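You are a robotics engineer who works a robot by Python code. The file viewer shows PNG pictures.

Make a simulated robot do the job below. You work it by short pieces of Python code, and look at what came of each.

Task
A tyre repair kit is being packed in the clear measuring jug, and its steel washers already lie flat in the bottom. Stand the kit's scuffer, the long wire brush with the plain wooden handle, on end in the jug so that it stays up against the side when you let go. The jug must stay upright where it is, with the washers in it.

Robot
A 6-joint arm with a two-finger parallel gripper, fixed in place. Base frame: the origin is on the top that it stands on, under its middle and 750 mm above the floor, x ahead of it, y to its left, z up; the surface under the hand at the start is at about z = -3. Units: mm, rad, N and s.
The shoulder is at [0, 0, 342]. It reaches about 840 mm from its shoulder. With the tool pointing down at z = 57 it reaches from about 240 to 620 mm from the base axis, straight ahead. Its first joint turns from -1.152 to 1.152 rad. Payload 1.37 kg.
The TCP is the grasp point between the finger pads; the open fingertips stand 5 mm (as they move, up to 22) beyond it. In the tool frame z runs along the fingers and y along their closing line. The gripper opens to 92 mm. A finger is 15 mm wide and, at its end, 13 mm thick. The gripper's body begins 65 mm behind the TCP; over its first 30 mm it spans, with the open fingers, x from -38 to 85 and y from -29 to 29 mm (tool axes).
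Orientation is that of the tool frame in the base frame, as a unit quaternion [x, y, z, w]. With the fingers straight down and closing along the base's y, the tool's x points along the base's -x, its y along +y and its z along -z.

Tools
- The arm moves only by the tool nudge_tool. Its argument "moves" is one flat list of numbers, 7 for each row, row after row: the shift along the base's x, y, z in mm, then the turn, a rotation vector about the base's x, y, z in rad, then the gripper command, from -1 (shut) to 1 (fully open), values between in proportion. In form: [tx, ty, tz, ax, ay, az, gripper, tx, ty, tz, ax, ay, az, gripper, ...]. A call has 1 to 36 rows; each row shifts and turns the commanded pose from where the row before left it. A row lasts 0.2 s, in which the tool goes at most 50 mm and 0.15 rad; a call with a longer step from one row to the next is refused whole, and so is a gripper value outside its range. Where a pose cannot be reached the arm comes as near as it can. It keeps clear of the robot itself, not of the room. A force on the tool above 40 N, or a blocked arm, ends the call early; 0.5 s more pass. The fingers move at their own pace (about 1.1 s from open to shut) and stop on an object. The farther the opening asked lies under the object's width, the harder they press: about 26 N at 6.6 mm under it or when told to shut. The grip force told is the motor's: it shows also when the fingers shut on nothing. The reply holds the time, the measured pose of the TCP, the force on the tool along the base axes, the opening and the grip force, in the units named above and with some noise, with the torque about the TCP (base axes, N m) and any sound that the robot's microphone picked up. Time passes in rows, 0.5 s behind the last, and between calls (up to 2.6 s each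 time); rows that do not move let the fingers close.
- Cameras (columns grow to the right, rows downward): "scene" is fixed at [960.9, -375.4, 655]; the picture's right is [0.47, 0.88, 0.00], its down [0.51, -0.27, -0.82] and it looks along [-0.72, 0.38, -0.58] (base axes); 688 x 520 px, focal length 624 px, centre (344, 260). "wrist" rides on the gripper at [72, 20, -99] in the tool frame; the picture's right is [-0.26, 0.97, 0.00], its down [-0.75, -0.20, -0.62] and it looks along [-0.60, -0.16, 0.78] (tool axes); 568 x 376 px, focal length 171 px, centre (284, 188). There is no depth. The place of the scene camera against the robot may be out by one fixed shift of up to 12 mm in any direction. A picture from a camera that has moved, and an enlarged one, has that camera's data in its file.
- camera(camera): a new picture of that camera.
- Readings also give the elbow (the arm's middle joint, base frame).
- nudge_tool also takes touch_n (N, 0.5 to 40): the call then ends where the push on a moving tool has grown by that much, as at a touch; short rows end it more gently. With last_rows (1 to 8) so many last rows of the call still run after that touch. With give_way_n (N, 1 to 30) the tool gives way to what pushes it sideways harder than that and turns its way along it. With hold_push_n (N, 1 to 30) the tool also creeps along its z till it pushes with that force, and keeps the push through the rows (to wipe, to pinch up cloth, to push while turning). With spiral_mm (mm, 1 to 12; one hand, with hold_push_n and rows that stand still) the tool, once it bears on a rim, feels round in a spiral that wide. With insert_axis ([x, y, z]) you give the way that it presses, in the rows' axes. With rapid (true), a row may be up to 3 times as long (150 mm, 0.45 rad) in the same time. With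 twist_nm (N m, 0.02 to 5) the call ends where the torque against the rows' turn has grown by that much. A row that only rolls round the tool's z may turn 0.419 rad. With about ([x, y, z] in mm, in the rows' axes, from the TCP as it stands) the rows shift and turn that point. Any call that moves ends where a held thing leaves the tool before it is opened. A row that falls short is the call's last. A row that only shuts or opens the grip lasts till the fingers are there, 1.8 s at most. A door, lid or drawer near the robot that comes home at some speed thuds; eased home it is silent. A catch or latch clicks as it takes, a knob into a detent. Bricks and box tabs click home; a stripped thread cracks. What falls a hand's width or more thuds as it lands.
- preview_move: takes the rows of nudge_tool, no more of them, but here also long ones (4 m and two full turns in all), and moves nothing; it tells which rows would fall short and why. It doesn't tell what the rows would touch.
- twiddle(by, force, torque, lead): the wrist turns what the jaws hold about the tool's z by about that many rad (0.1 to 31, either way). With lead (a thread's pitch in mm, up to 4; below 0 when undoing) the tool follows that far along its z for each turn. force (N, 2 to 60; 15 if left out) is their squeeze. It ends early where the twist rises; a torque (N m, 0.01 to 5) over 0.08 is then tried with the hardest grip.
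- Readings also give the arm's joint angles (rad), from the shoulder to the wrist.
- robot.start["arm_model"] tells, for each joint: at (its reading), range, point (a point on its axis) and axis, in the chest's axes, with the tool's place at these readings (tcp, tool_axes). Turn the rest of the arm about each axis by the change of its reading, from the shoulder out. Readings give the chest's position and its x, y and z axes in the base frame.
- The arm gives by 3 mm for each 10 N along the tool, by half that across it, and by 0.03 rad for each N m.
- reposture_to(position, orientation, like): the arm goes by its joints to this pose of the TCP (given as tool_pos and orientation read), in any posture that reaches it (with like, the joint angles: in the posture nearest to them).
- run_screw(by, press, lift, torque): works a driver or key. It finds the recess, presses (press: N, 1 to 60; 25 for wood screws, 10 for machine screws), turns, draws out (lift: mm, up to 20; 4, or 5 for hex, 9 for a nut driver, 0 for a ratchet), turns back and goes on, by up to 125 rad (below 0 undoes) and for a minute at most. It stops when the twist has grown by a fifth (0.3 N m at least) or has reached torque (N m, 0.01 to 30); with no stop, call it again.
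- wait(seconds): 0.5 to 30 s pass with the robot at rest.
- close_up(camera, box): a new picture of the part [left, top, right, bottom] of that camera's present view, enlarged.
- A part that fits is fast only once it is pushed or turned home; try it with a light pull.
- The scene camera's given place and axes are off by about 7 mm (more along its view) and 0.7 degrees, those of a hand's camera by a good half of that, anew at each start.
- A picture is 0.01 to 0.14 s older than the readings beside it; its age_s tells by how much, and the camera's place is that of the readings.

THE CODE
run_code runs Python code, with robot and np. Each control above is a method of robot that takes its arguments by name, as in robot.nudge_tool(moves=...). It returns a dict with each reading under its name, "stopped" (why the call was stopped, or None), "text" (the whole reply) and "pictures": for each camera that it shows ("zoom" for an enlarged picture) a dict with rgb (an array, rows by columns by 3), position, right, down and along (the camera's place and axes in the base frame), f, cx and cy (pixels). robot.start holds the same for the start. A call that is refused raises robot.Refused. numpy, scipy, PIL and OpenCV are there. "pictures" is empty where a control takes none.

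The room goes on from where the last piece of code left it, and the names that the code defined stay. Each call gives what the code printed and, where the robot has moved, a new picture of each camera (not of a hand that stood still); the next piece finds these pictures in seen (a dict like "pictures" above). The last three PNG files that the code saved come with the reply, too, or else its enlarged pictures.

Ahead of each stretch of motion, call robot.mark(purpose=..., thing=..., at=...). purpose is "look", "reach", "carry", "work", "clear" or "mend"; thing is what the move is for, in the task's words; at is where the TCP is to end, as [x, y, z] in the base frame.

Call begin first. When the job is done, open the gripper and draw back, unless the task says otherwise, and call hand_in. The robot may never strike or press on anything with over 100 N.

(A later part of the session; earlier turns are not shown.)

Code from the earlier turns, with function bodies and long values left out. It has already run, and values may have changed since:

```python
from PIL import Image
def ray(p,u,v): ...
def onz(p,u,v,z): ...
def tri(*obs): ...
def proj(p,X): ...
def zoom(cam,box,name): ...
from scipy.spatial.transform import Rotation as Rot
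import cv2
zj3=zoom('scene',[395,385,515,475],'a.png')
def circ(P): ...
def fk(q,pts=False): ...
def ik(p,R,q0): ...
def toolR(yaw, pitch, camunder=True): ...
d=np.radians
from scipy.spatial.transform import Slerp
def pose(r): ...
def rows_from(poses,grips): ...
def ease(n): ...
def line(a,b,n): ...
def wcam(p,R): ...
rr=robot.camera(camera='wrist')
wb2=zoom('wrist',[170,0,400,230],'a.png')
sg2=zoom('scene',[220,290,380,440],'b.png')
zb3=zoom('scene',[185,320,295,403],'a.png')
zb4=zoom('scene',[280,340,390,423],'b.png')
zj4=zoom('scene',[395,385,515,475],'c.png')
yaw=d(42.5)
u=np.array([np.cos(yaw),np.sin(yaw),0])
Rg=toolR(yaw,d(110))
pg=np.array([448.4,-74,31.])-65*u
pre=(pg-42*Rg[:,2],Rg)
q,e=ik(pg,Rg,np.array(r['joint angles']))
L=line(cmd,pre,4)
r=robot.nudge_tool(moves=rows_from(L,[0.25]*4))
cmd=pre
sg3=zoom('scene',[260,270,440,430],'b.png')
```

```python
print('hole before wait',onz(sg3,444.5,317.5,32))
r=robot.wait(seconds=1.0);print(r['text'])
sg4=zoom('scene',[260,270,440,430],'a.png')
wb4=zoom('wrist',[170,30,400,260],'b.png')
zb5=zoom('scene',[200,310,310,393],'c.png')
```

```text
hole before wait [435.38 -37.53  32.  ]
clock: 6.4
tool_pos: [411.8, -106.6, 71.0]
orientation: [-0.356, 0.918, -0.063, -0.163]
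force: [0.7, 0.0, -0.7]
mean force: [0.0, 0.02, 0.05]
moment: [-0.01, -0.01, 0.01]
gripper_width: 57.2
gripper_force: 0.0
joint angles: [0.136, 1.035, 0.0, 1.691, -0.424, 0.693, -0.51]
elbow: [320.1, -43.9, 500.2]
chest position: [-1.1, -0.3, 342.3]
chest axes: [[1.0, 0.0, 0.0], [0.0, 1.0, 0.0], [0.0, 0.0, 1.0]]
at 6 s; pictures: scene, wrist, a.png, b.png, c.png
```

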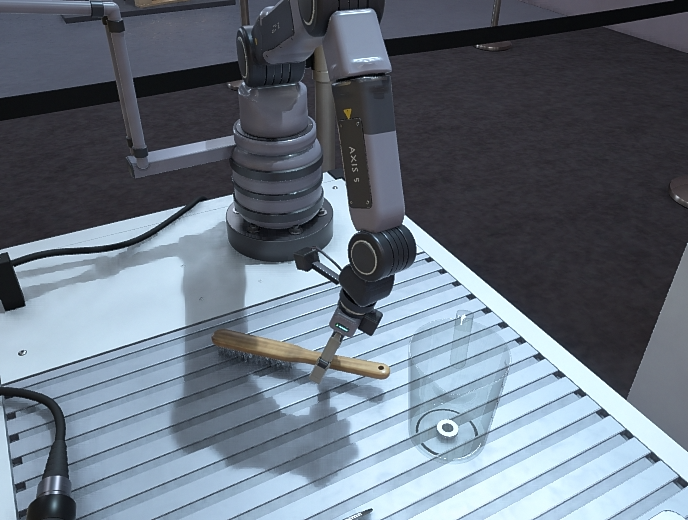

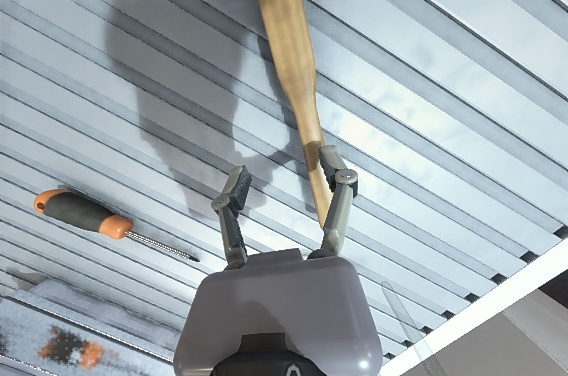

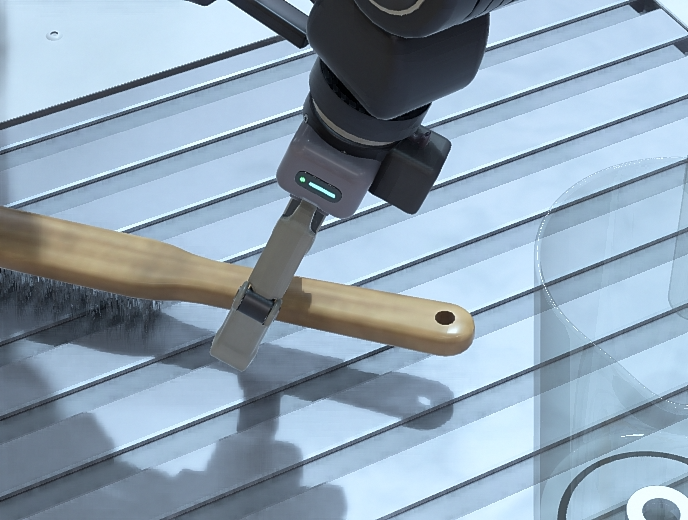

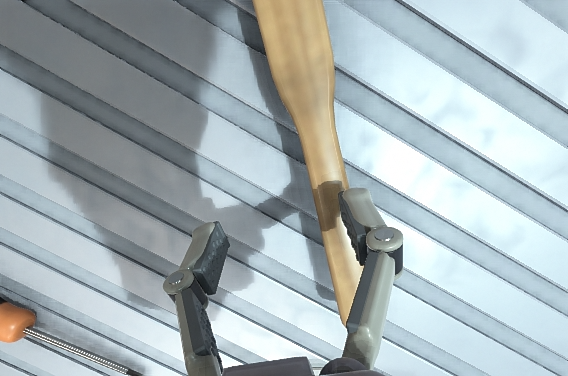

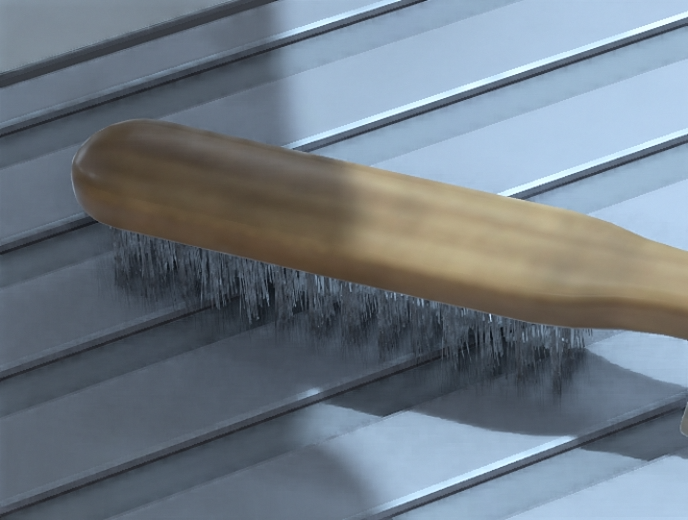

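```python
print('hole',onz(sg4,444.5,317.5,32),'head',onz(zb5,76,170,25))
for z in (27,):
    M=[]
    for a,b in (((254,0),(323,0)),((271,75),(334,62)),((302,150),(338,140)),((316,210),(347,185))):
        A=onz(wb4,*a,z);B=onz(wb4,*b,z);print(A,B,(A+B)/2,np.linalg.norm(A-B));M.append((A+B)/2)
    print(np.degrees(np.arctan2(*(M[2]-M[0])[1::-1])))
hole=onz(sg4,444.5,317.5,32)+[0.4,-2.3,0]
for tilt in (10,15,20):
    R_=toolR(d(43),d(90+tilt));u_=np.array([np.cos(d(43)),np.sin(d(43)),0]);p_=hole-65*u_;p_[2]=31
    q,e=ik(p_,R_,np.array(r['joint angles']));W=fk(q,1)[2][5];print(tilt,p_,q,W,np.linalg.norm(W[:2]-[544,-5]))
```

```text
hole [435.38 -37.53  32.  ] head [ 256.66 -223.3    25.  ]
[ 323.06 -174.72   27.  ] [ 308.96 -145.66   27.  ] [ 316.01 -160.19   27.  ] 32.30729470303974
[ 346.45 -153.56   27.  ] [ 327.54 -128.35   27.  ] [ 336.99 -140.95   27.  ] 31.50916689515756
[ 369.88 -122.41   27.  ] [ 356.65 -108.01   27.  ] [ 363.27 -115.21   27.  ] 19.550695266246052
[394.23 -99.41  27.  ] [373.99 -91.46  27.  ] [384.11 -95.43  27.  ] 21.750127994824386
43.585214451939706
10 [388.24 -84.16  31.  ] [ 0.15  1.06  0.    1.87 -0.41  0.35 -0.51] [412.81 -61.14 222.06] 142.6961579265478
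15 [388.24 -84.16  31.  ] [ 0.12  1.08  0.    1.82 -0.46  0.46 -0.43] [424.9  -49.88 218.4 ] 127.27643605544367
20 [388.24 -84.16  31.  ] [ 0.09  1.1   0.    1.77 -0.49  0.57 -0.38] [436.7  -38.87 213.31] 112.51540034524207
at 6 s; pictures: none, as the robot has not moved
```

```python
yaw=d(44.7);u=np.array([np.cos(yaw),np.sin(yaw),0])
Rg=toolR(yaw,d(110));pg=np.array([390.3,-87,31.])
def bez(a,ctrl,b,n,rs=lambda s:s):
    sl=Slerp([0,1],Rot.from_matrix([a[1],b[1]]));out=[]
    for s in ease(n):
        s=min(max(s,0),1);P=[a[0]]+list(ctrl)+[b[0]]
        while len(P)>1:P=[(1-s)*x+s*y for x,y in zip(P[:-1],P[1:])]
        out.append((P[0],sl(min(max(rs(s),0),1)).as_matrix()))
    return out
robot.mark(purpose='reach',thing='scuffer (wire brush) handle',at=[float(x) for x in pg])
off=np.array(r['tool_pos'])-cmd[0];print(off)
tgt=(pg-0.7*off,Rg)
L=bez(cmd,[pg-46*Rg[:,2]],tgt,6,lambda s:1.6*s)
r=robot.nudge_tool(moves=rows_from(L,[0.25]*6));print(r['text']);cmd=tgt
wb5=zoom('wrist',[170,30,400,260],'a.png')
sg5=zoom('scene',[280,310,400,400],'b.png')
```

```text
[0.73 1.61 0.53]
clock: 8.0
tool_pos: [391.2, -86.9, 30.4]
orientation: [-0.376, 0.91, -0.067, -0.161]
force: [0.2, 0.6, 0.7]
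moment: [0.0, -0.02, -0.01]
gripper_width: 57.2
gripper_force: 0.0
joint angles: [0.091, 1.107, 0.0, 1.763, -0.515, 0.564, -0.396]
elbow: [333.1, -31.0, 477.2]
joints allow a turn about the tool's z of: [3.316, -2.618]
chest position: [-1.1, -0.3, 342.3]
chest axes: [[1.0, 0.0, 0.0], [0.0, 1.0, 0.0], [0.0, 0.0, 1.0]]
at 8 s; pictures: scene, wrist, a.png, b.png
```

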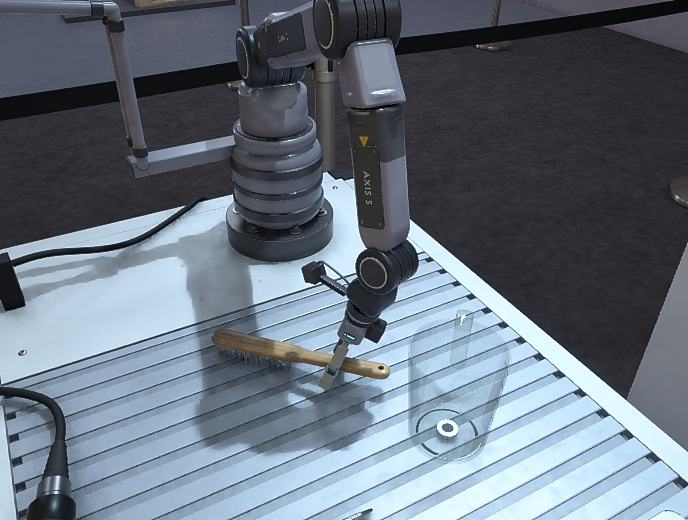

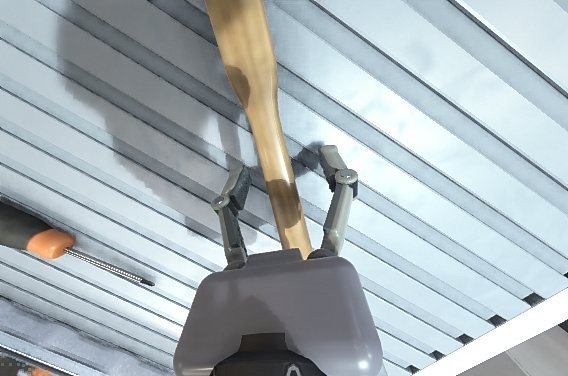

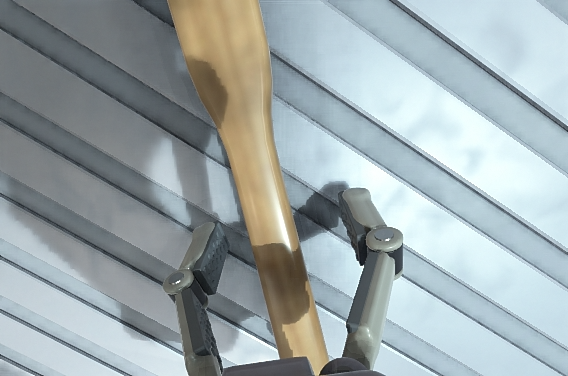

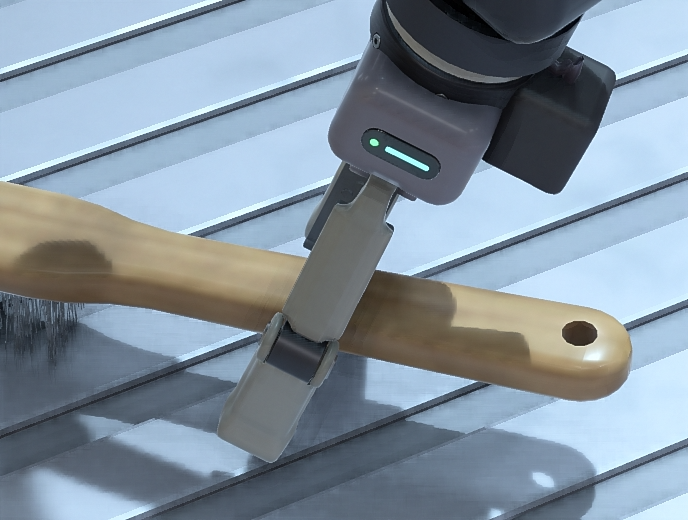

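```python
r=robot.nudge_tool(moves=[0,0,0,0,0,0,-1]);print(r['text'])
rg=r
wb6=zoom('wrist',[170,30,400,260],'a.png')
sg6=zoom('scene',[200,290,400,420],'b.png')
```

```text
clock: 9.1
tool_pos: [391.2, -87.0, 30.4]
orientation: [-0.376, 0.91, -0.066, -0.161]
force: [0.0, -0.8, -0.5]
mean force: [0.14, -0.15, 0.02]
moment: [-0.02, 0.01, 0.0]
gripper_width: 19.7
gripper_force: 26.2
joint angles: [0.091, 1.107, 0.0, 1.763, -0.517, 0.562, -0.394]
elbow: [333.1, -31.0, 477.2]
joints allow a turn about the tool's z of: [3.316, -2.618]
chest position: [-1.1, -0.3, 342.3]
chest axes: [[1.0, 0.0, 0.0], [0.0, 1.0, 0.0], [0.0, 0.0, 1.0]]
at 9 s; pictures: scene, wrist, a.png, b.png
```

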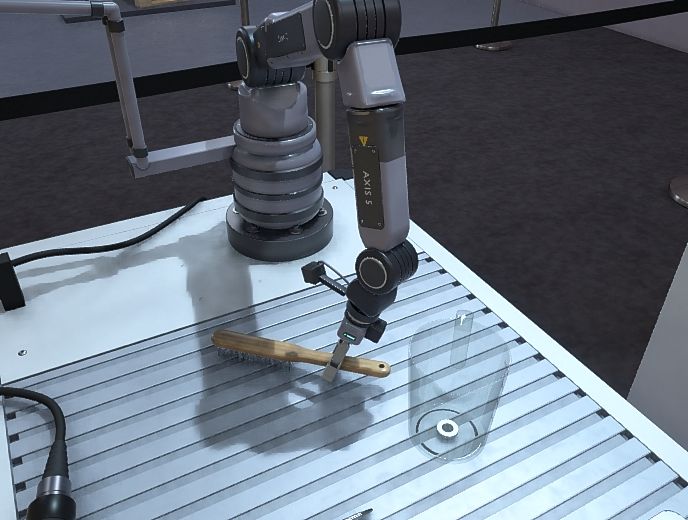

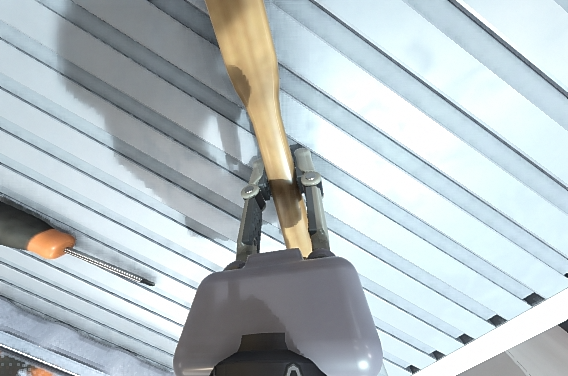

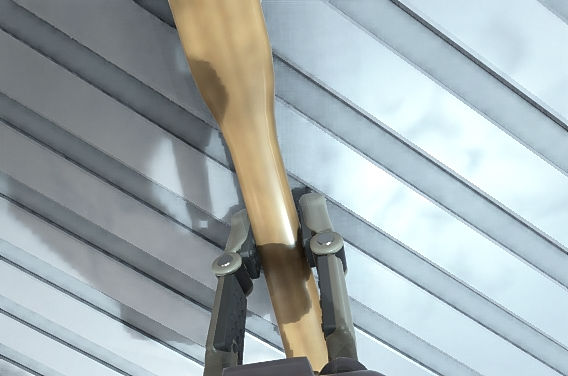

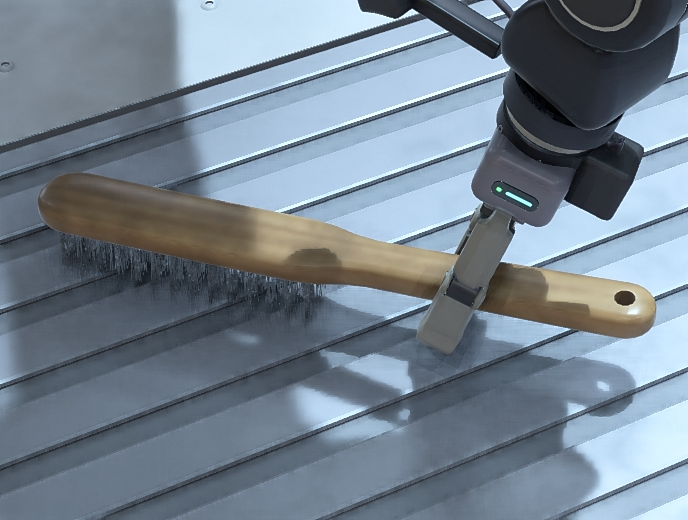

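```python
pG,RG=pose(rg)
k=np.array([0,0,1.]);v=np.cross(k,u)
tip0=np.array([251.3,-224.5,25.]);tip0=pG+((tip0-pG)@u)*u;tip0[2]=25;print(tip0)
TIP=RG.T@(tip0-pG);BA=RG.T@u;BN=RG.T@(-k);BW=RG.T@v
def bpts():
    P=[]
    for s,w in ((0,0),(2,8),(6,13),(16,16),(60,16),(100,16),(135,16),(155,10),(200,10),(265,12),(275,0)):
        for sg in(-1,1):
            for n in(-6,6):P.append((s,sg*w,n))
    for s in np.linspace(12,135,8):
        for sg in(-1,1):P.append((s,sg*11,28))
    return np.array(P)
BP=bpts()
def bworld(p,R,P=BP): return p+(R@(TIP[:,None]+np.outer(BA,P[:,0])+np.outer(BW,P[:,1])+np.outer(BN,P[:,2]))).T
JC=np.array([544.,-5,0]);JH=142
def place(fu,fz,th,fv=0):
    R=toolR(yaw,d(20+th));return JC+fu*u+fv*v+fz*k-R@TIP,R
def jugclear(W):
    rr=np.linalg.norm(W[:,:2]-JC[:2],axis=1);rw=49+10*np.clip(W[:,2],0,JH)/JH
    return np.min(np.hypot(np.abs(rr-rw),np.clip(W[:,2]-JH,0,None)))
above=place(-14,168,18)
L=bez(cmd,[cmd[0]+[0,0,130],above[0]+np.array([0,0,25])-90*u],above,17,lambda s:np.clip((s-0.04)/0.9,0,1))
q=np.array(rg['joint angles'])
for i,(p,R) in enumerate(L):
    W=bworld(p,R);q,e=ik(p,R,q)
    print(i,p.round(),'tip',W[0].round(),'minz',W[:,2].min().round(),'jug',jugclear(W).round(),q)
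mv=rows_from(L,[-1]*17);A=np.array(mv).reshape(-1,7);print(np.linalg.norm(A[:,:3],axis=1).max(),np.linalg.norm(A[:,3:6],axis=1).max())
print(robot.preview_move(moves=mv)['text'])
```

```text
[ 251.77 -224.98   25.  ]
0 [390. -88.  31.] tip [ 250. -226.   31.] minz -3.0 jug 51.0 [ 0.09  1.1   0.    1.77 -0.51  0.56 -0.4 ]
1 [390. -88.  42.] tip [ 250. -226.   43.] minz 9.0 jug 50.0 [ 0.09  1.07  0.    1.78 -0.5   0.58 -0.41]
2 [391. -87.  59.] tip [ 252. -225.   51.] minz 18.0 jug 47.0 [ 0.11  1.02  0.    1.81 -0.46  0.55 -0.46]
3 [395. -86.  81.] tip [ 256. -223.   59.] minz 27.0 jug 41.0 [ 0.13  0.95  0.    1.86 -0.39  0.51 -0.55]
4 [400. -84. 107.] tip [ 263. -219.   70.] minz 39.0 jug 33.0 [ 0.15  0.87  0.    1.89 -0.27  0.49 -0.68]
5 [409. -80. 137.] tip [ 274. -212.   82.] minz 53.0 jug 23.0 [ 0.17  0.79  0.    1.91 -0.12  0.48 -0.84]
6 [420. -75. 169.] tip [ 290. -203.   96.] minz 69.0 jug 45.0 [ 0.19  0.71  0.    1.91  0.05  0.5  -1.02]
7 [433. -68. 202.] tip [ 309. -190.  112.] minz 87.0 jug 78.0 [ 0.21  0.65  0.    1.9   0.22  0.54 -1.17]
8 [449. -60. 236.] tip [ 333. -175.  127.] minz 105.0 jug 87.0 [ 0.22  0.59  0.    1.87  0.37  0.59 -1.3 ]
9 [467. -51. 267.] tip [ 359. -157.  142.] minz 123.0 jug 81.0 [ 0.23  0.55  0.    1.82  0.5   0.64 -1.4 ]
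10 [485. -41. 295.] tip [ 387. -137.  154.] minz 139.0 jug 79.0 [ 0.23  0.53  0.    1.78  0.63  0.68 -1.48]
11 [503. -30. 318.] tip [ 416. -116.  164.] minz 153.0 jug 66.0 [ 0.23  0.52  0.    1.74  0.75  0.72 -1.55]
12 [520. -19. 336.] tip [444. -94. 171.] minz 163.0 jug 45.0 [ 0.23  0.52  0.    1.7   0.87  0.74 -1.62]
13 [535.  -9. 348.] tip [470. -72. 174.] minz 169.0 jug 28.0 [ 0.22  0.54  0.    1.67  0.99  0.75 -1.7 ]
14 [549.   2. 355.] tip [494. -52. 175.] minz 170.0 jug 28.0 [ 0.22  0.55  0.    1.66  1.11  0.76 -1.78]
15 [560.  11. 358.] tip [514. -34. 172.] minz 169.0 jug 35.0 [ 0.21  0.57  0.    1.65  1.22  0.77 -1.86]
16 [568.  18. 358.] tip [524. -24. 171.] minz 168.0 jug 43.0 [ 0.19  0.59  0.    1.63  1.24  0.76 -1.86]
17 [574.  24. 356.] tip [530. -19. 170.] minz 166.0 jug 48.0 [ 0.18  0.6   0.    1.61  1.24  0.75 -1.85]
37.665767516150964 0.1066878243352201
every row is in reach
at 9 s; pictures: scene, wrist
```

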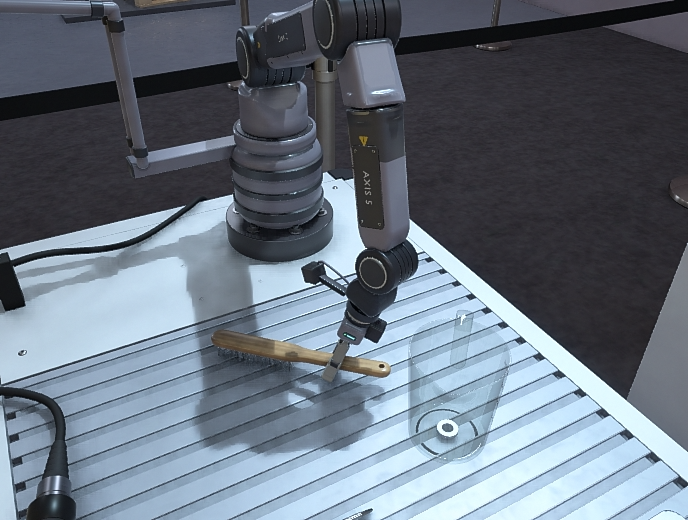

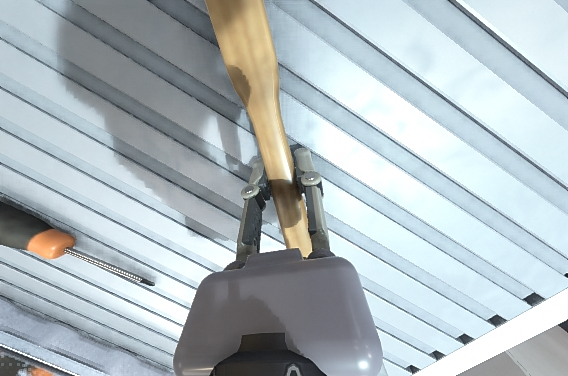

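```python
above=place(-14,172,18)
L=bez(cmd,[cmd[0]+[0,0,190]-12*u,above[0]+np.array([0,0,35])-165*u],above,18,lambda s:np.clip((s-0.03)/0.9,0,1))
cl=[jugclear(bworld(p,R)) for p,R in L];mz=[bworld(p,R)[:,2].min() for p,R in L]
droop=[jugclear(bworld(p,toolR(yaw,d(20)))) for p,R in L[7:]]
mv=rows_from(L,[-1]*18);A=np.array(mv).reshape(-1,7)
print(np.round(cl),np.round(mz),np.round(droop),np.linalg.norm(A[:,:3],axis=1).max(),np.linalg.norm(A[:,3:6],axis=1).max())
assert min(cl)>28 and np.linalg.norm(A[:,:3],axis=1).max()<50
fin=place(-27,9,25)
robot.mark(purpose='carry',thing='scuffer (wire brush) into the measuring jug',at=[float(x) for x in fin[0]])
r=robot.nudge_tool(moves=mv);print(r['text']);cmd=above;print(above[0],Rot.from_matrix(above[1]).as_quat())
def overlay(z,p,R,name,jug=True):
    im=z['rgb'].copy()
    for X in bworld(p,R): cv2.circle(im,tuple(int(round(x)) for x in proj(z,X)),2,(255,0,0),-1)
    if jug:
        for a in np.linspace(0,2*np.pi,36):
            for rr_,zz in((60,JH),(40,-3)): cv2.circle(im,tuple(int(round(x)) for x in proj(z,JC+[rr_*np.cos(a),rr_*np.sin(a),zz])),1,(0,200,0),-1)
    Image.fromarray(im).save(name)
sg7=zoom('scene',[370,110,640,400],'a.png');overlay(sg7,*pose(r),'b.png')
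wb7=zoom('wrist',[170,30,400,260],'c.png')
```

```text
[ 51.  50.  49.  46.  42.  43.  69. 102. 127. 124. 123. 115.  97.  69.
  45.  37.  37.  43.  51.] [ -3.  13.  25.  39.  55.  72.  90. 108. 125. 141. 154. 165. 173. 178.
 179. 177. 174. 173. 170.] [63. 52. 39. 22.  3.  7. 17. 35. 50. 41. 31. 23.] 33.870871061566035 0.10055394867457057
clock: 13.2
tool_pos: [574.2, 23.6, 360.6]
orientation: [-0.343, 0.831, 0.167, 0.404]
force: [0.2, -0.1, -0.6]
moment: [0.02, -0.02, -0.01]
gripper_width: 19.7
gripper_force: 26.3
joint angles: [0.178, 0.602, 0.0, 1.592, 1.216, 0.757, -1.822]
elbow: [223.0, -36.2, 619.0]
joints allow a turn about the tool's z of: [4.712, -1.047]
chest position: [-1.1, -0.3, 342.3]
chest axes: [[1.0, 0.0, 0.0], [0.0, 1.0, 0.0], [0.0, 0.0, 1.0]]
[573.84  23.62 360.27] [-0.34  0.83  0.17  0.41]
at 13 s; pictures: scene, wrist, a.png, b.png, c.png
```

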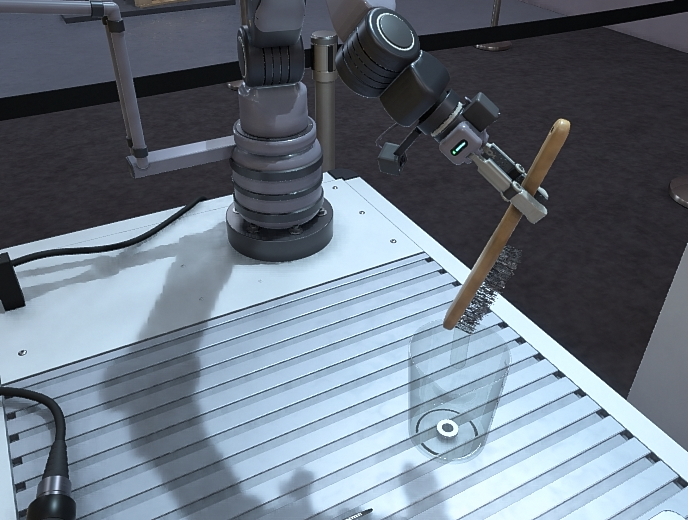

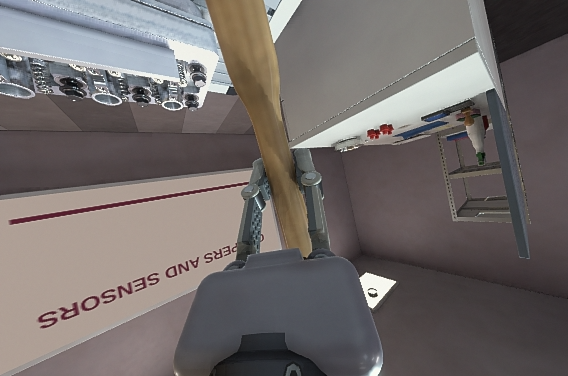

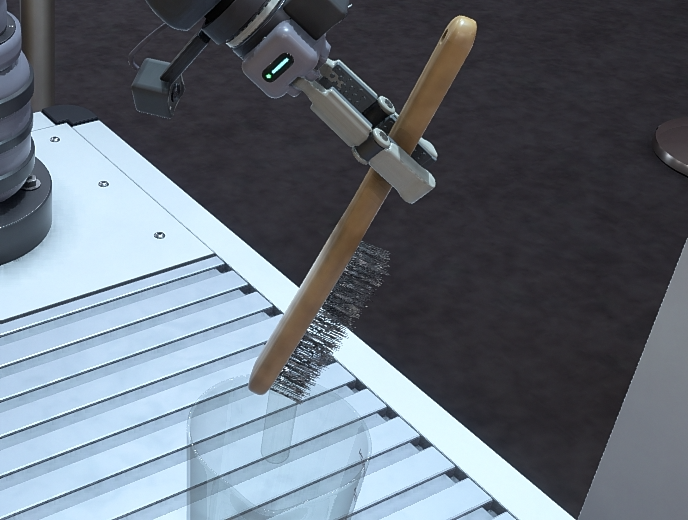

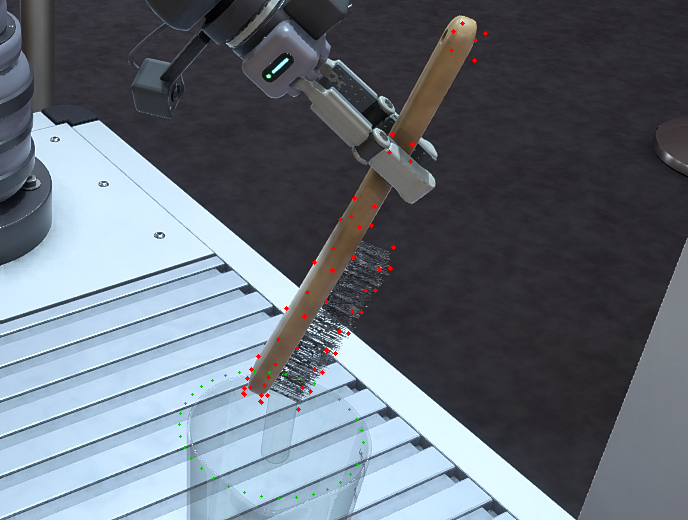

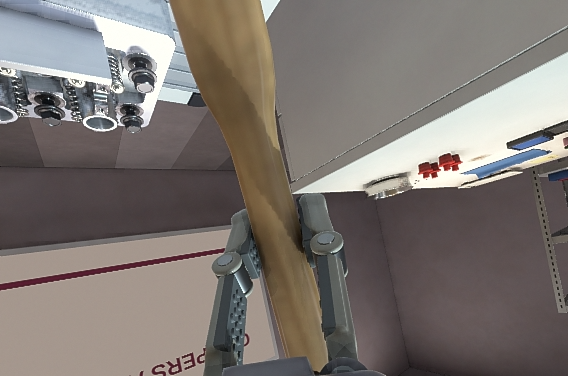

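```python
ra=r
z1=zoom('scene',[405,230,565,390],'a.png')
z2=zoom('scene',[470,110,600,240],'b.png')
print(z1['rgb'].shape,z2['rgb'].shape)
def inplane(z,a,b,fv=0):
    o,dd=ray(z,a,b);t=((JC+fv*v-o)@v)/(dd@v);X=o+t*dd-JC;return np.array([X@u,X[2]])
print(v)
```

```text
(520, 688, 3) (520, 688, 3)
[-0.7   0.71  0.  ]
at 13 s; pictures: a.png, b.png
```

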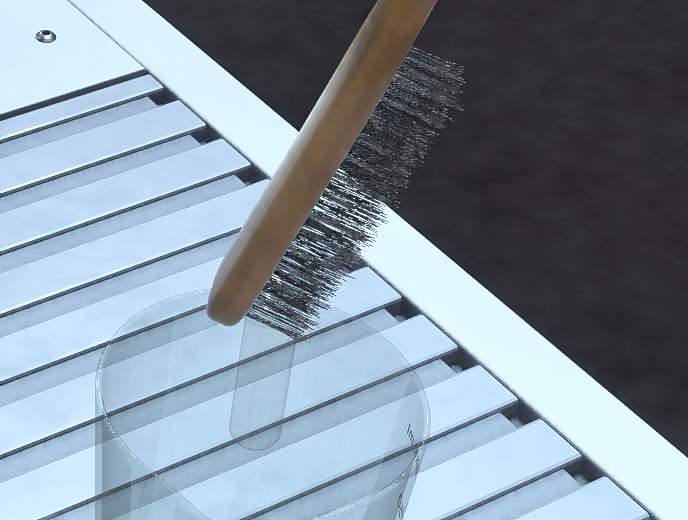

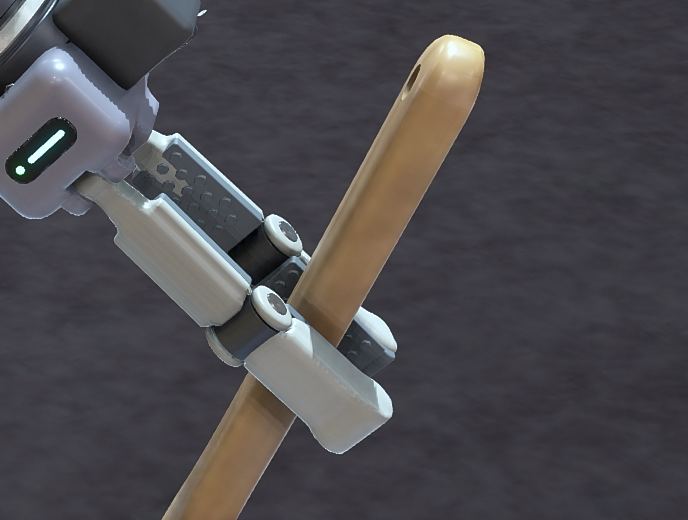

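```python
def uz(X): X=X-JC;return np.array([X@u,X[2]])
pa,Ra=pose(ra)
for name,obs,fv,mod in (('tip',(z1,224,318),-3,(0,-3,0)),('bristle low',(z1,303,339),-11,(12,-11,28)),('bristle low root',(z1,248,316),-11,(12,-11,7)),('bristle up',(z1,464,66),11,(135,11,28)),('bristle up near',(z1,462,108),-11,(135,-11,28)),('hole',(z2,413,80),0,(262,0,-7)),('end',(z2,461,42),0,(275,0,0))):
    print(name,inplane(*obs,fv),uz(bworld(pa,Ra,np.array([mod],float))[0]))
print('pivots',inplane(z2,275,306,-17),inplane(z2,287,232,17),'tcp',uz(pa))
# finger centre line offset across the tool x
for a_,b_,fv in((275,306,-17),(287,232,17)):
    x=inplane(z2,a_,b_,fv);X=JC+x[0]*u+fv*v+x[1]*k;print(Ra.T@(X-pa))
print('scene jug centre',(np.array([548.2,-2.2,0])-JC)@u,(np.array([548.2,-2.2,0])-JC)@v)
```

```text
tip [-10.72 176.38] [-14.2  172.46]
bristle low [ 17.72 180.92] [ 16.15 175.14]
bristle low root [ -1.96 186.34] [ -3.81 181.66]
bristle up [ 53.4  288.52] [ 54.33 292.13]
bristle up near [ 54.6  287.22] [ 54.35 292.06]
hole [ 58.48 427.48] [ 60.51 423.68]
end [ 66.86 437.54] [ 71.2  433.87]
pivots [ 37.66 375.62] [ 37.44 378.3 ] tcp [ 41.58 360.6 ]
[ -9.37 -16.07 -12.4 ]
[-11.39  17.93 -14.14]
scene jug centre 4.954862958136011 -0.9640192249597703
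at 13 s; pictures: none, as the robot has not moved
```

```python
# update the in-hand model from the measurement (relative to the jug as the same camera sees it)
th=d(16.7)
tipW=JC-15.7*u+174*k
TIP=Ra.T@(tipW-pa);BA=Ra.T@(np.sin(th)*u+np.cos(th)*k);BN=Ra.T@(np.cos(th)*u-np.sin(th)*k)
BP[-16:,0]=np.repeat(np.linspace(11,127,8),2);BP[-16:,2]=28.5
def place(fu,fz,th,fv=0):
    R=toolR(yaw,d(21.3+th));return JC+fu*u+fv*v+fz*k-R@TIP,R
low=place(-26,24,23)
L=line(cmd,low,9)
print([round(jugclear(bworld(p,R))) for p,R in L],low[0])
robot.mark(purpose='carry',thing='scuffer (wire brush) into the measuring jug',at=[float(x) for x in place(-26,8,24)[0]])
r=robot.nudge_tool(moves=rows_from(L,[-1]*9)+[0,0,0,0,0,0,-1]*2);print(r['text']);cmd=low
z3=zoom('scene',[390,300,560,480],'a.png')
z4=zoom('scene',[395,385,515,475],'b.png')
```

```text
[50, 44, 37, 33, 30, 27, 20, 14, 8, 7] [580.95  30.15 203.37]
clock: 15.5
tool_pos: [580.8, 31.6, 203.3]
orientation: [-0.353, 0.852, 0.146, 0.359]
force: [0.6, -0.2, -1.8]
mean force: [0.45, -0.35, -1.36]
moment: [0.03, -0.04, 0.0]
gripper_width: 19.7
gripper_force: 25.8
joint angles: [0.136, 0.88, 0.0, 1.627, 1.457, 0.609, -2.178]
elbow: [294.2, -39.9, 544.9]
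joints allow a turn about the tool's z of: [5.061, -0.698]
chest position: [-1.1, -0.3, 342.3]
chest axes: [[1.0, 0.0, 0.0], [0.0, 1.0, 0.0], [0.0, 0.0, 1.0]]
at 16 s; pictures: scene, wrist, a.png, b.png
```

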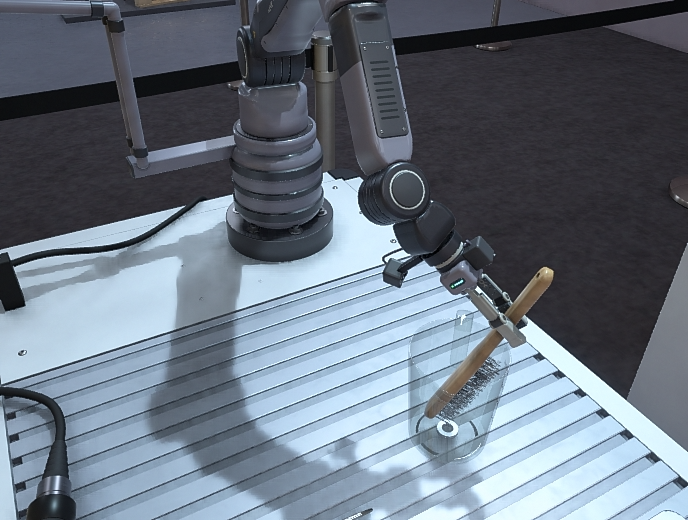

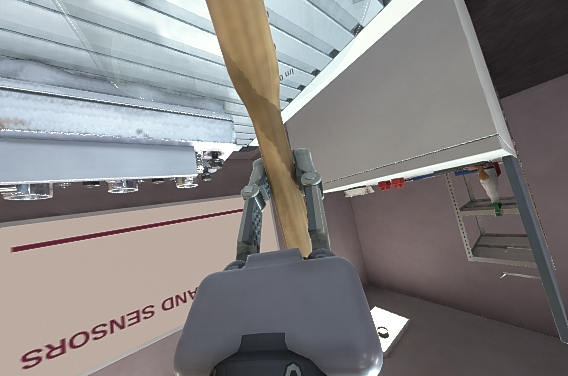

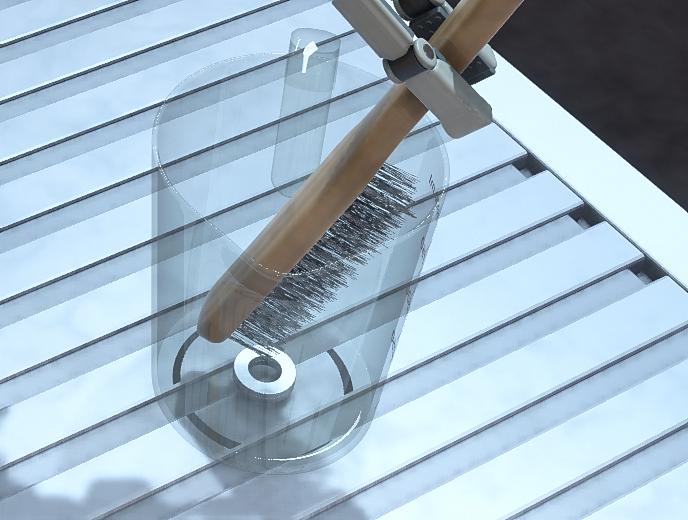

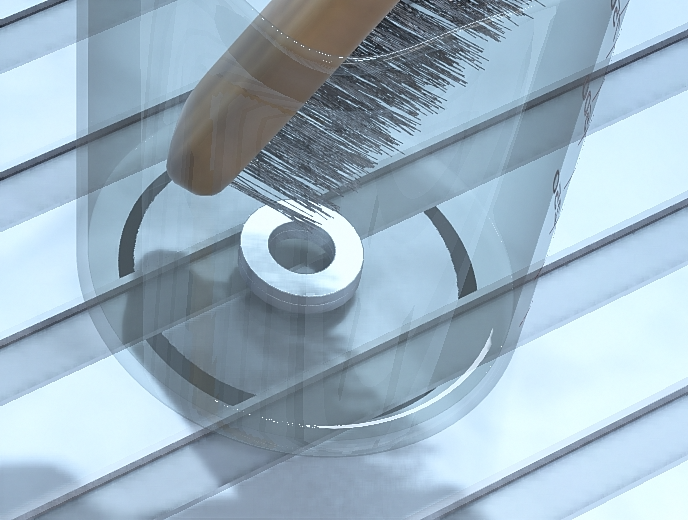

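```python
pl,Rl=pose(r)
for name,obs,fv,mod in (('tip',(z4,198,187),-3,(0,-3,0)),('bristle low',(z4,322,225),-11,(11,-11,28.5)),('bristle up',(z3,418,177),11,(127,11,28.5)),('bristle up near',(z3,416,215),-11,(127,-11,28.5))):
    print(name,inplane(*obs,fv)-[5,0],uz(bworld(pl,Rl,np.array([mod],float))[0]))
a1=place(-26.5,13,24)
L=line(cmd,a1,3)+[(a1[0]-1.2*(i+1)*k,a1[1]) for i in range(10)]
r=robot.nudge_tool(moves=rows_from(L,[-1]*13),touch_n=1.5);print(r['text'])
pt,Rt=pose(r);print('tip',uz(bworld(pt,Rt)[0]))
z5=zoom('scene',[390,300,560,480],'a.png')
z6=zoom('scene',[395,385,515,475],'b.png')
```

```text
tip [-24.81  19.67] [-25.43  24.08]
bristle low [ 4.12 26.01] [ 5.11 23.1 ]
bristle up [ 49.29 128.9 ] [ 50.36 129.85]
bristle up near [ 50.71 128.8 ] [ 50.39 129.9 ]
clock: 16.9
tool_pos: [584.5, 32.1, 193.3]
orientation: [-0.354, 0.854, 0.144, 0.353]
force: [-0.3, -0.2, 1.7]
moment: [0.0, -0.01, 0.04]
gripper_width: 19.7
gripper_force: 25.6
joint angles: [0.129, 0.904, 0.0, 1.607, 1.447, 0.595, -2.168]
elbow: [297.8, -41.7, 538.8]
joints allow a turn about the tool's z of: [5.061, -0.873]
chest position: [-1.1, -0.3, 342.3]
chest axes: [[1.0, 0.0, 0.0], [0.0, 1.0, 0.0], [0.0, 0.0, 1.0]]
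stopped in row 4: the force on the tool changed by as much as was asked; the commanded pose now lies on the row's line, as far along as the tool got
tip [-30.34  17.54]
at 17 s; pictures: scene, wrist, a.png, b.png
```

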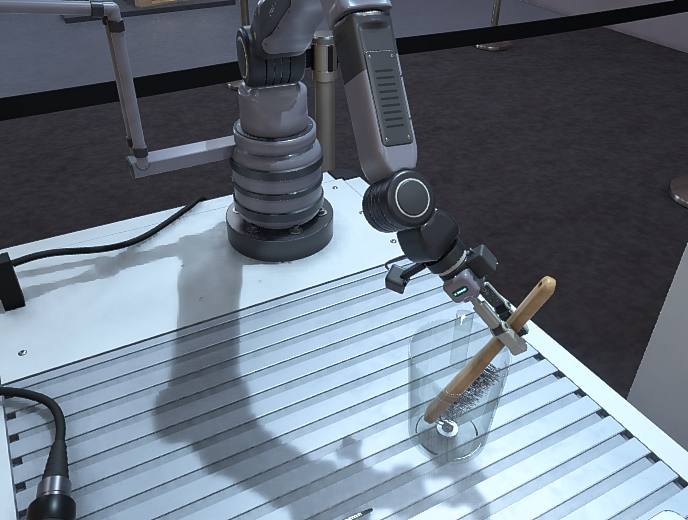

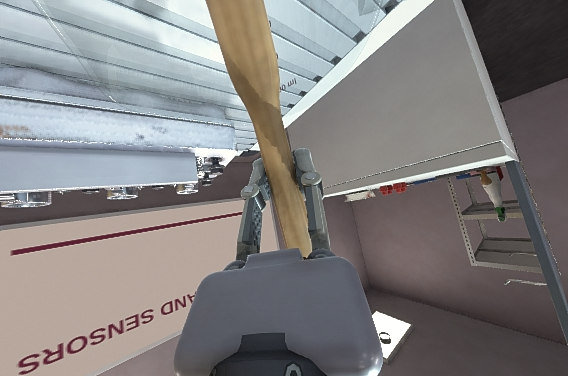

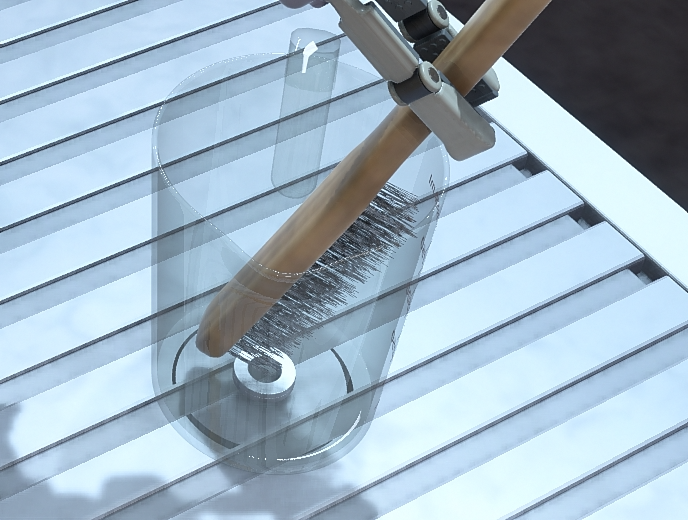

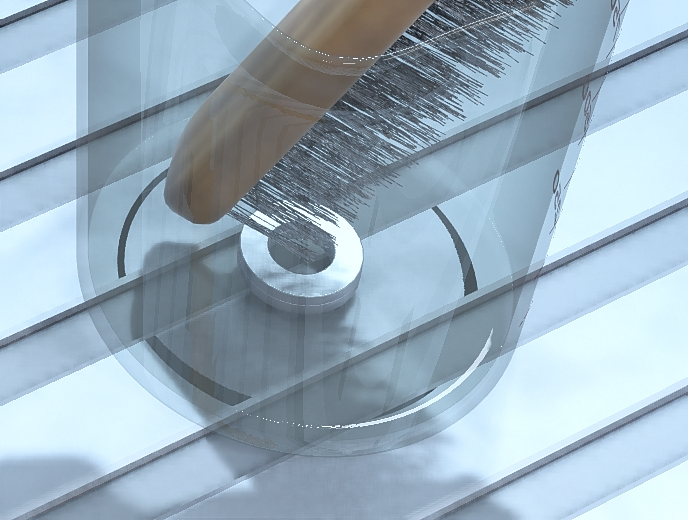

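```python
back=pt-95*Rt[:,2]+25*k
robot.mark(purpose='clear',thing='scuffer (wire brush) standing in the jug',at=[float(x) for x in back])
r=robot.nudge_tool(moves=[0,0,0,0,0,0,0.2]);print(r['text'])
z7=zoom('scene',[380,260,600,480],'a.png')
z8=zoom('scene',[395,385,515,475],'b.png')
```

```text
clock: 17.9
tool_pos: [584.5, 32.1, 193.3]
orientation: [-0.354, 0.854, 0.144, 0.353]
force: [0.2, 1.0, 0.4]
mean force: [0.21, 0.22, -0.16]
moment: [-0.03, -0.04, -0.04]
gripper_width: 54.8
gripper_force: 0.1
joint angles: [0.129, 0.904, 0.0, 1.609, 1.447, 0.595, -2.168]
elbow: [297.8, -41.7, 538.8]
joints allow a turn about the tool's z of: [5.061, -0.873]
chest position: [-1.1, -0.3, 342.3]
chest axes: [[1.0, 0.0, 0.0], [0.0, 1.0, 0.0], [0.0, 0.0, 1.0]]
at 18 s; pictures: scene, wrist, a.png, b.png
```

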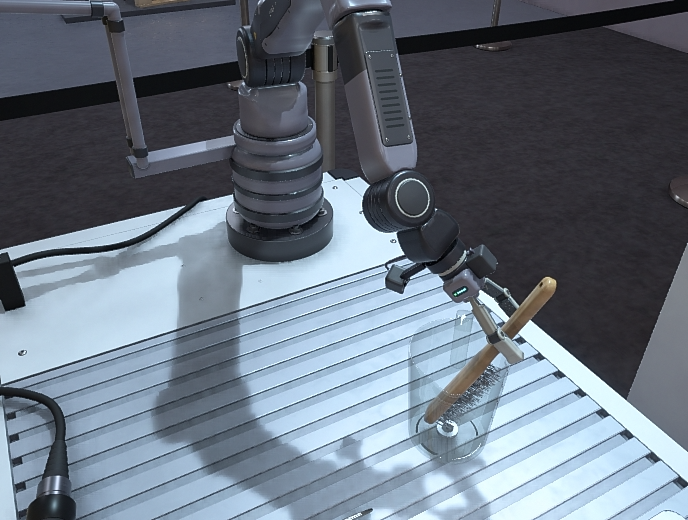

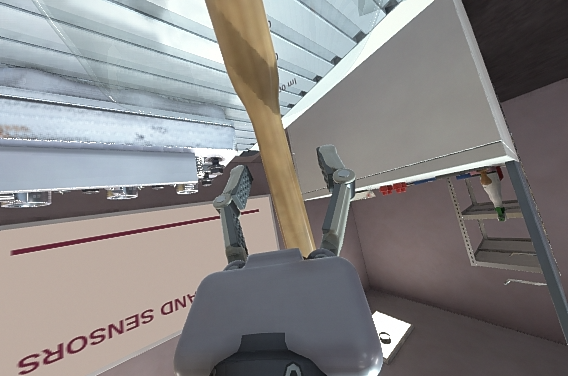

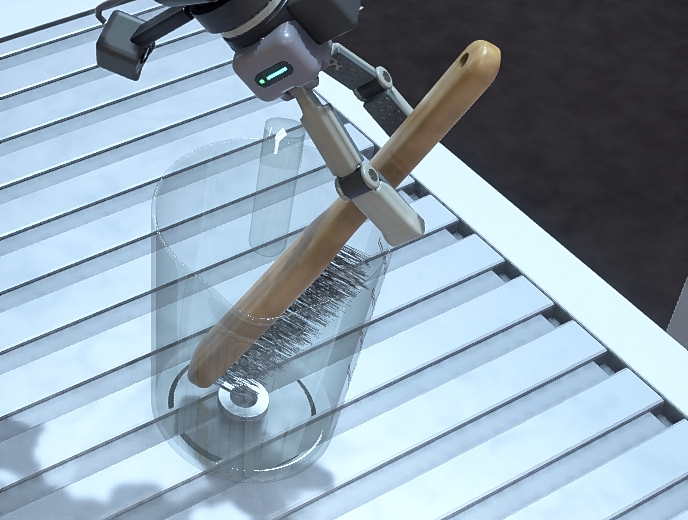

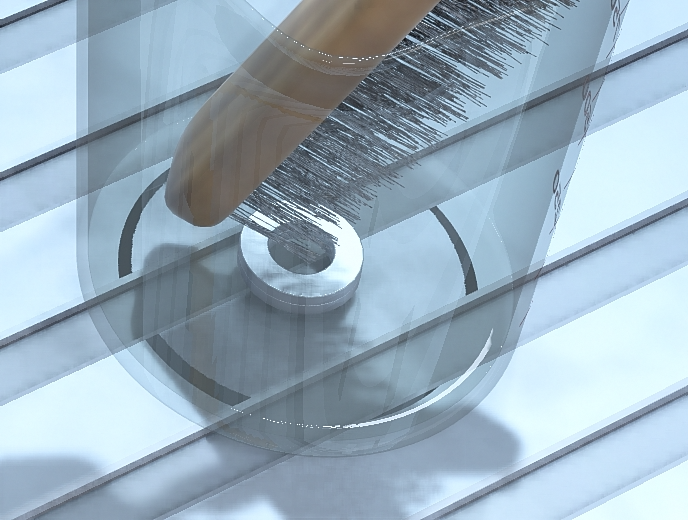

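```python
L=bez((pt,Rt),[pt-60*Rt[:,2]],(pt-115*Rt[:,2]+25*k,Rt),6)
robot.mark(purpose='clear',thing='scuffer (wire brush) standing in the jug',at=[float(x) for x in L[-1][0]])
r=robot.nudge_tool(moves=rows_from(L,[0.2,0.35,0.6,0.85,1,1]));print(r['text'])
z9=zoom('scene',[380,260,600,480],'a.png')
r=robot.wait(seconds=3);print(r['text'])
z10=zoom('scene',[380,260,600,480],'b.png')
z11=zoom('scene',[395,385,515,475],'c.png')
df=np.abs(cv2.GaussianBlur(z9['rgb'].astype(np.float32),(0,0),1.5)-cv2.GaussianBlur(z10['rgb'].astype(np.float32),(0,0),1.5)).max(2);print(df.max(),(df>25).sum())
```

```text
clock: 19.5
tool_pos: [524.3, -24.3, 299.3]
orientation: [-0.354, 0.854, 0.145, 0.354]
force: [0.0, 0.3, 0.2]
moment: [-0.01, -0.01, 0.03]
gripper_width: 91.4
gripper_force: 0.0
joint angles: [0.274, 0.602, 0.0, 1.784, 1.21, 0.714, -2.004]
elbow: [220.5, -62.6, 620.3]
joints allow a turn about the tool's z of: [4.887, -0.873]
chest position: [-1.1, -0.3, 342.3]
chest axes: [[1.0, 0.0, 0.0], [0.0, 1.0, 0.0], [0.0, 0.0, 1.0]]
clock: 22.5
tool_pos: [524.3, -24.3, 299.2]
orientation: [-0.354, 0.854, 0.144, 0.353]
force: [-0.1, 0.7, 0.2]
mean force: [0.01, 0.01, 0.03]
moment: [-0.03, -0.03, 0.0]
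gripper_width: 91.4
gripper_force: 0.0
joint angles: [0.274, 0.602, 0.0, 1.782, 1.208, 0.714, -2.005]
elbow: [217.7, -61.8, 618.2]
chest position: [-1.1, -0.3, 342.3]
chest axes: [[1.0, 0.0, 0.0], [0.0, 1.0, 0.0], [0.0, 0.0, 1.0]]
6.3477173 0
at 23 s; pictures: scene, wrist, a.png, b.png, c.png
```

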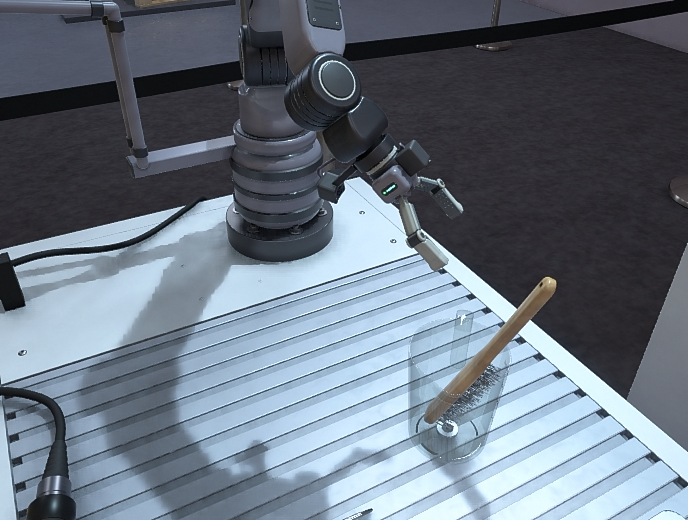

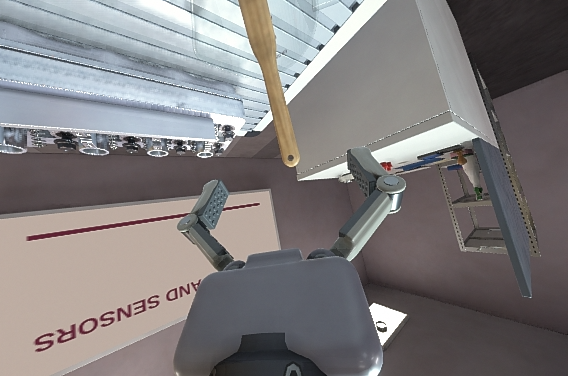

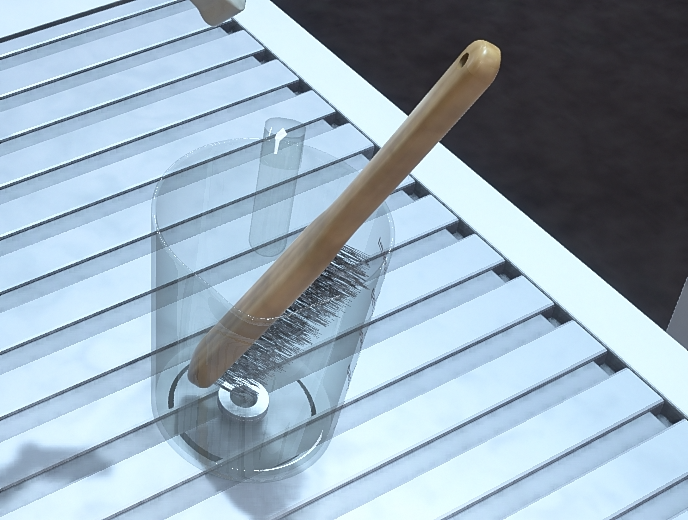

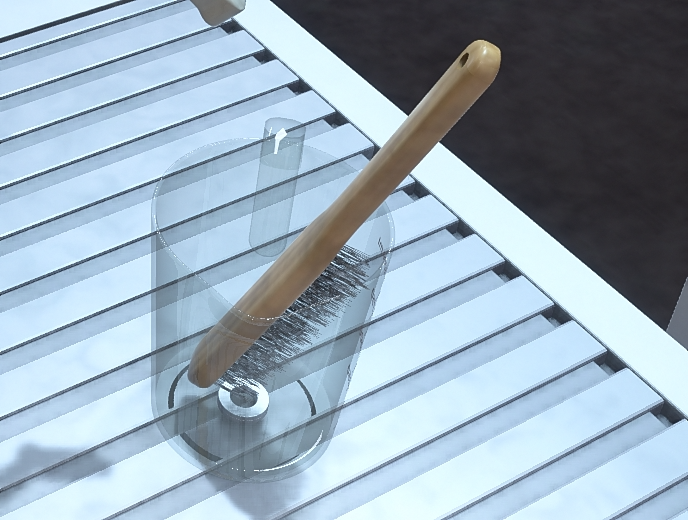

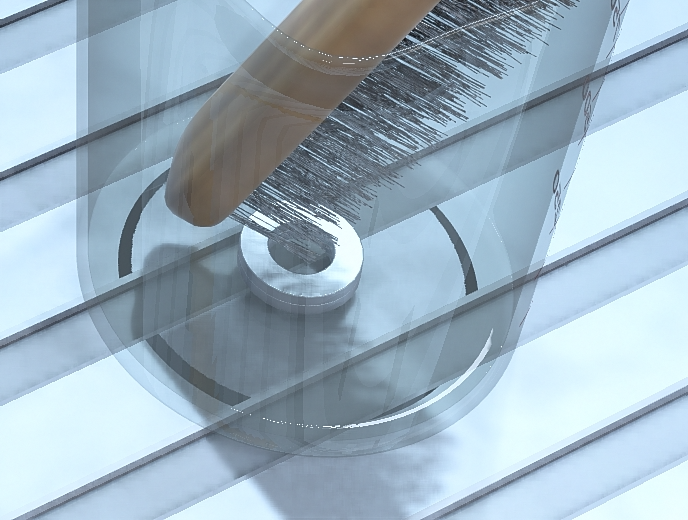

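Request:
hand_in()

```text
Handed in.
```

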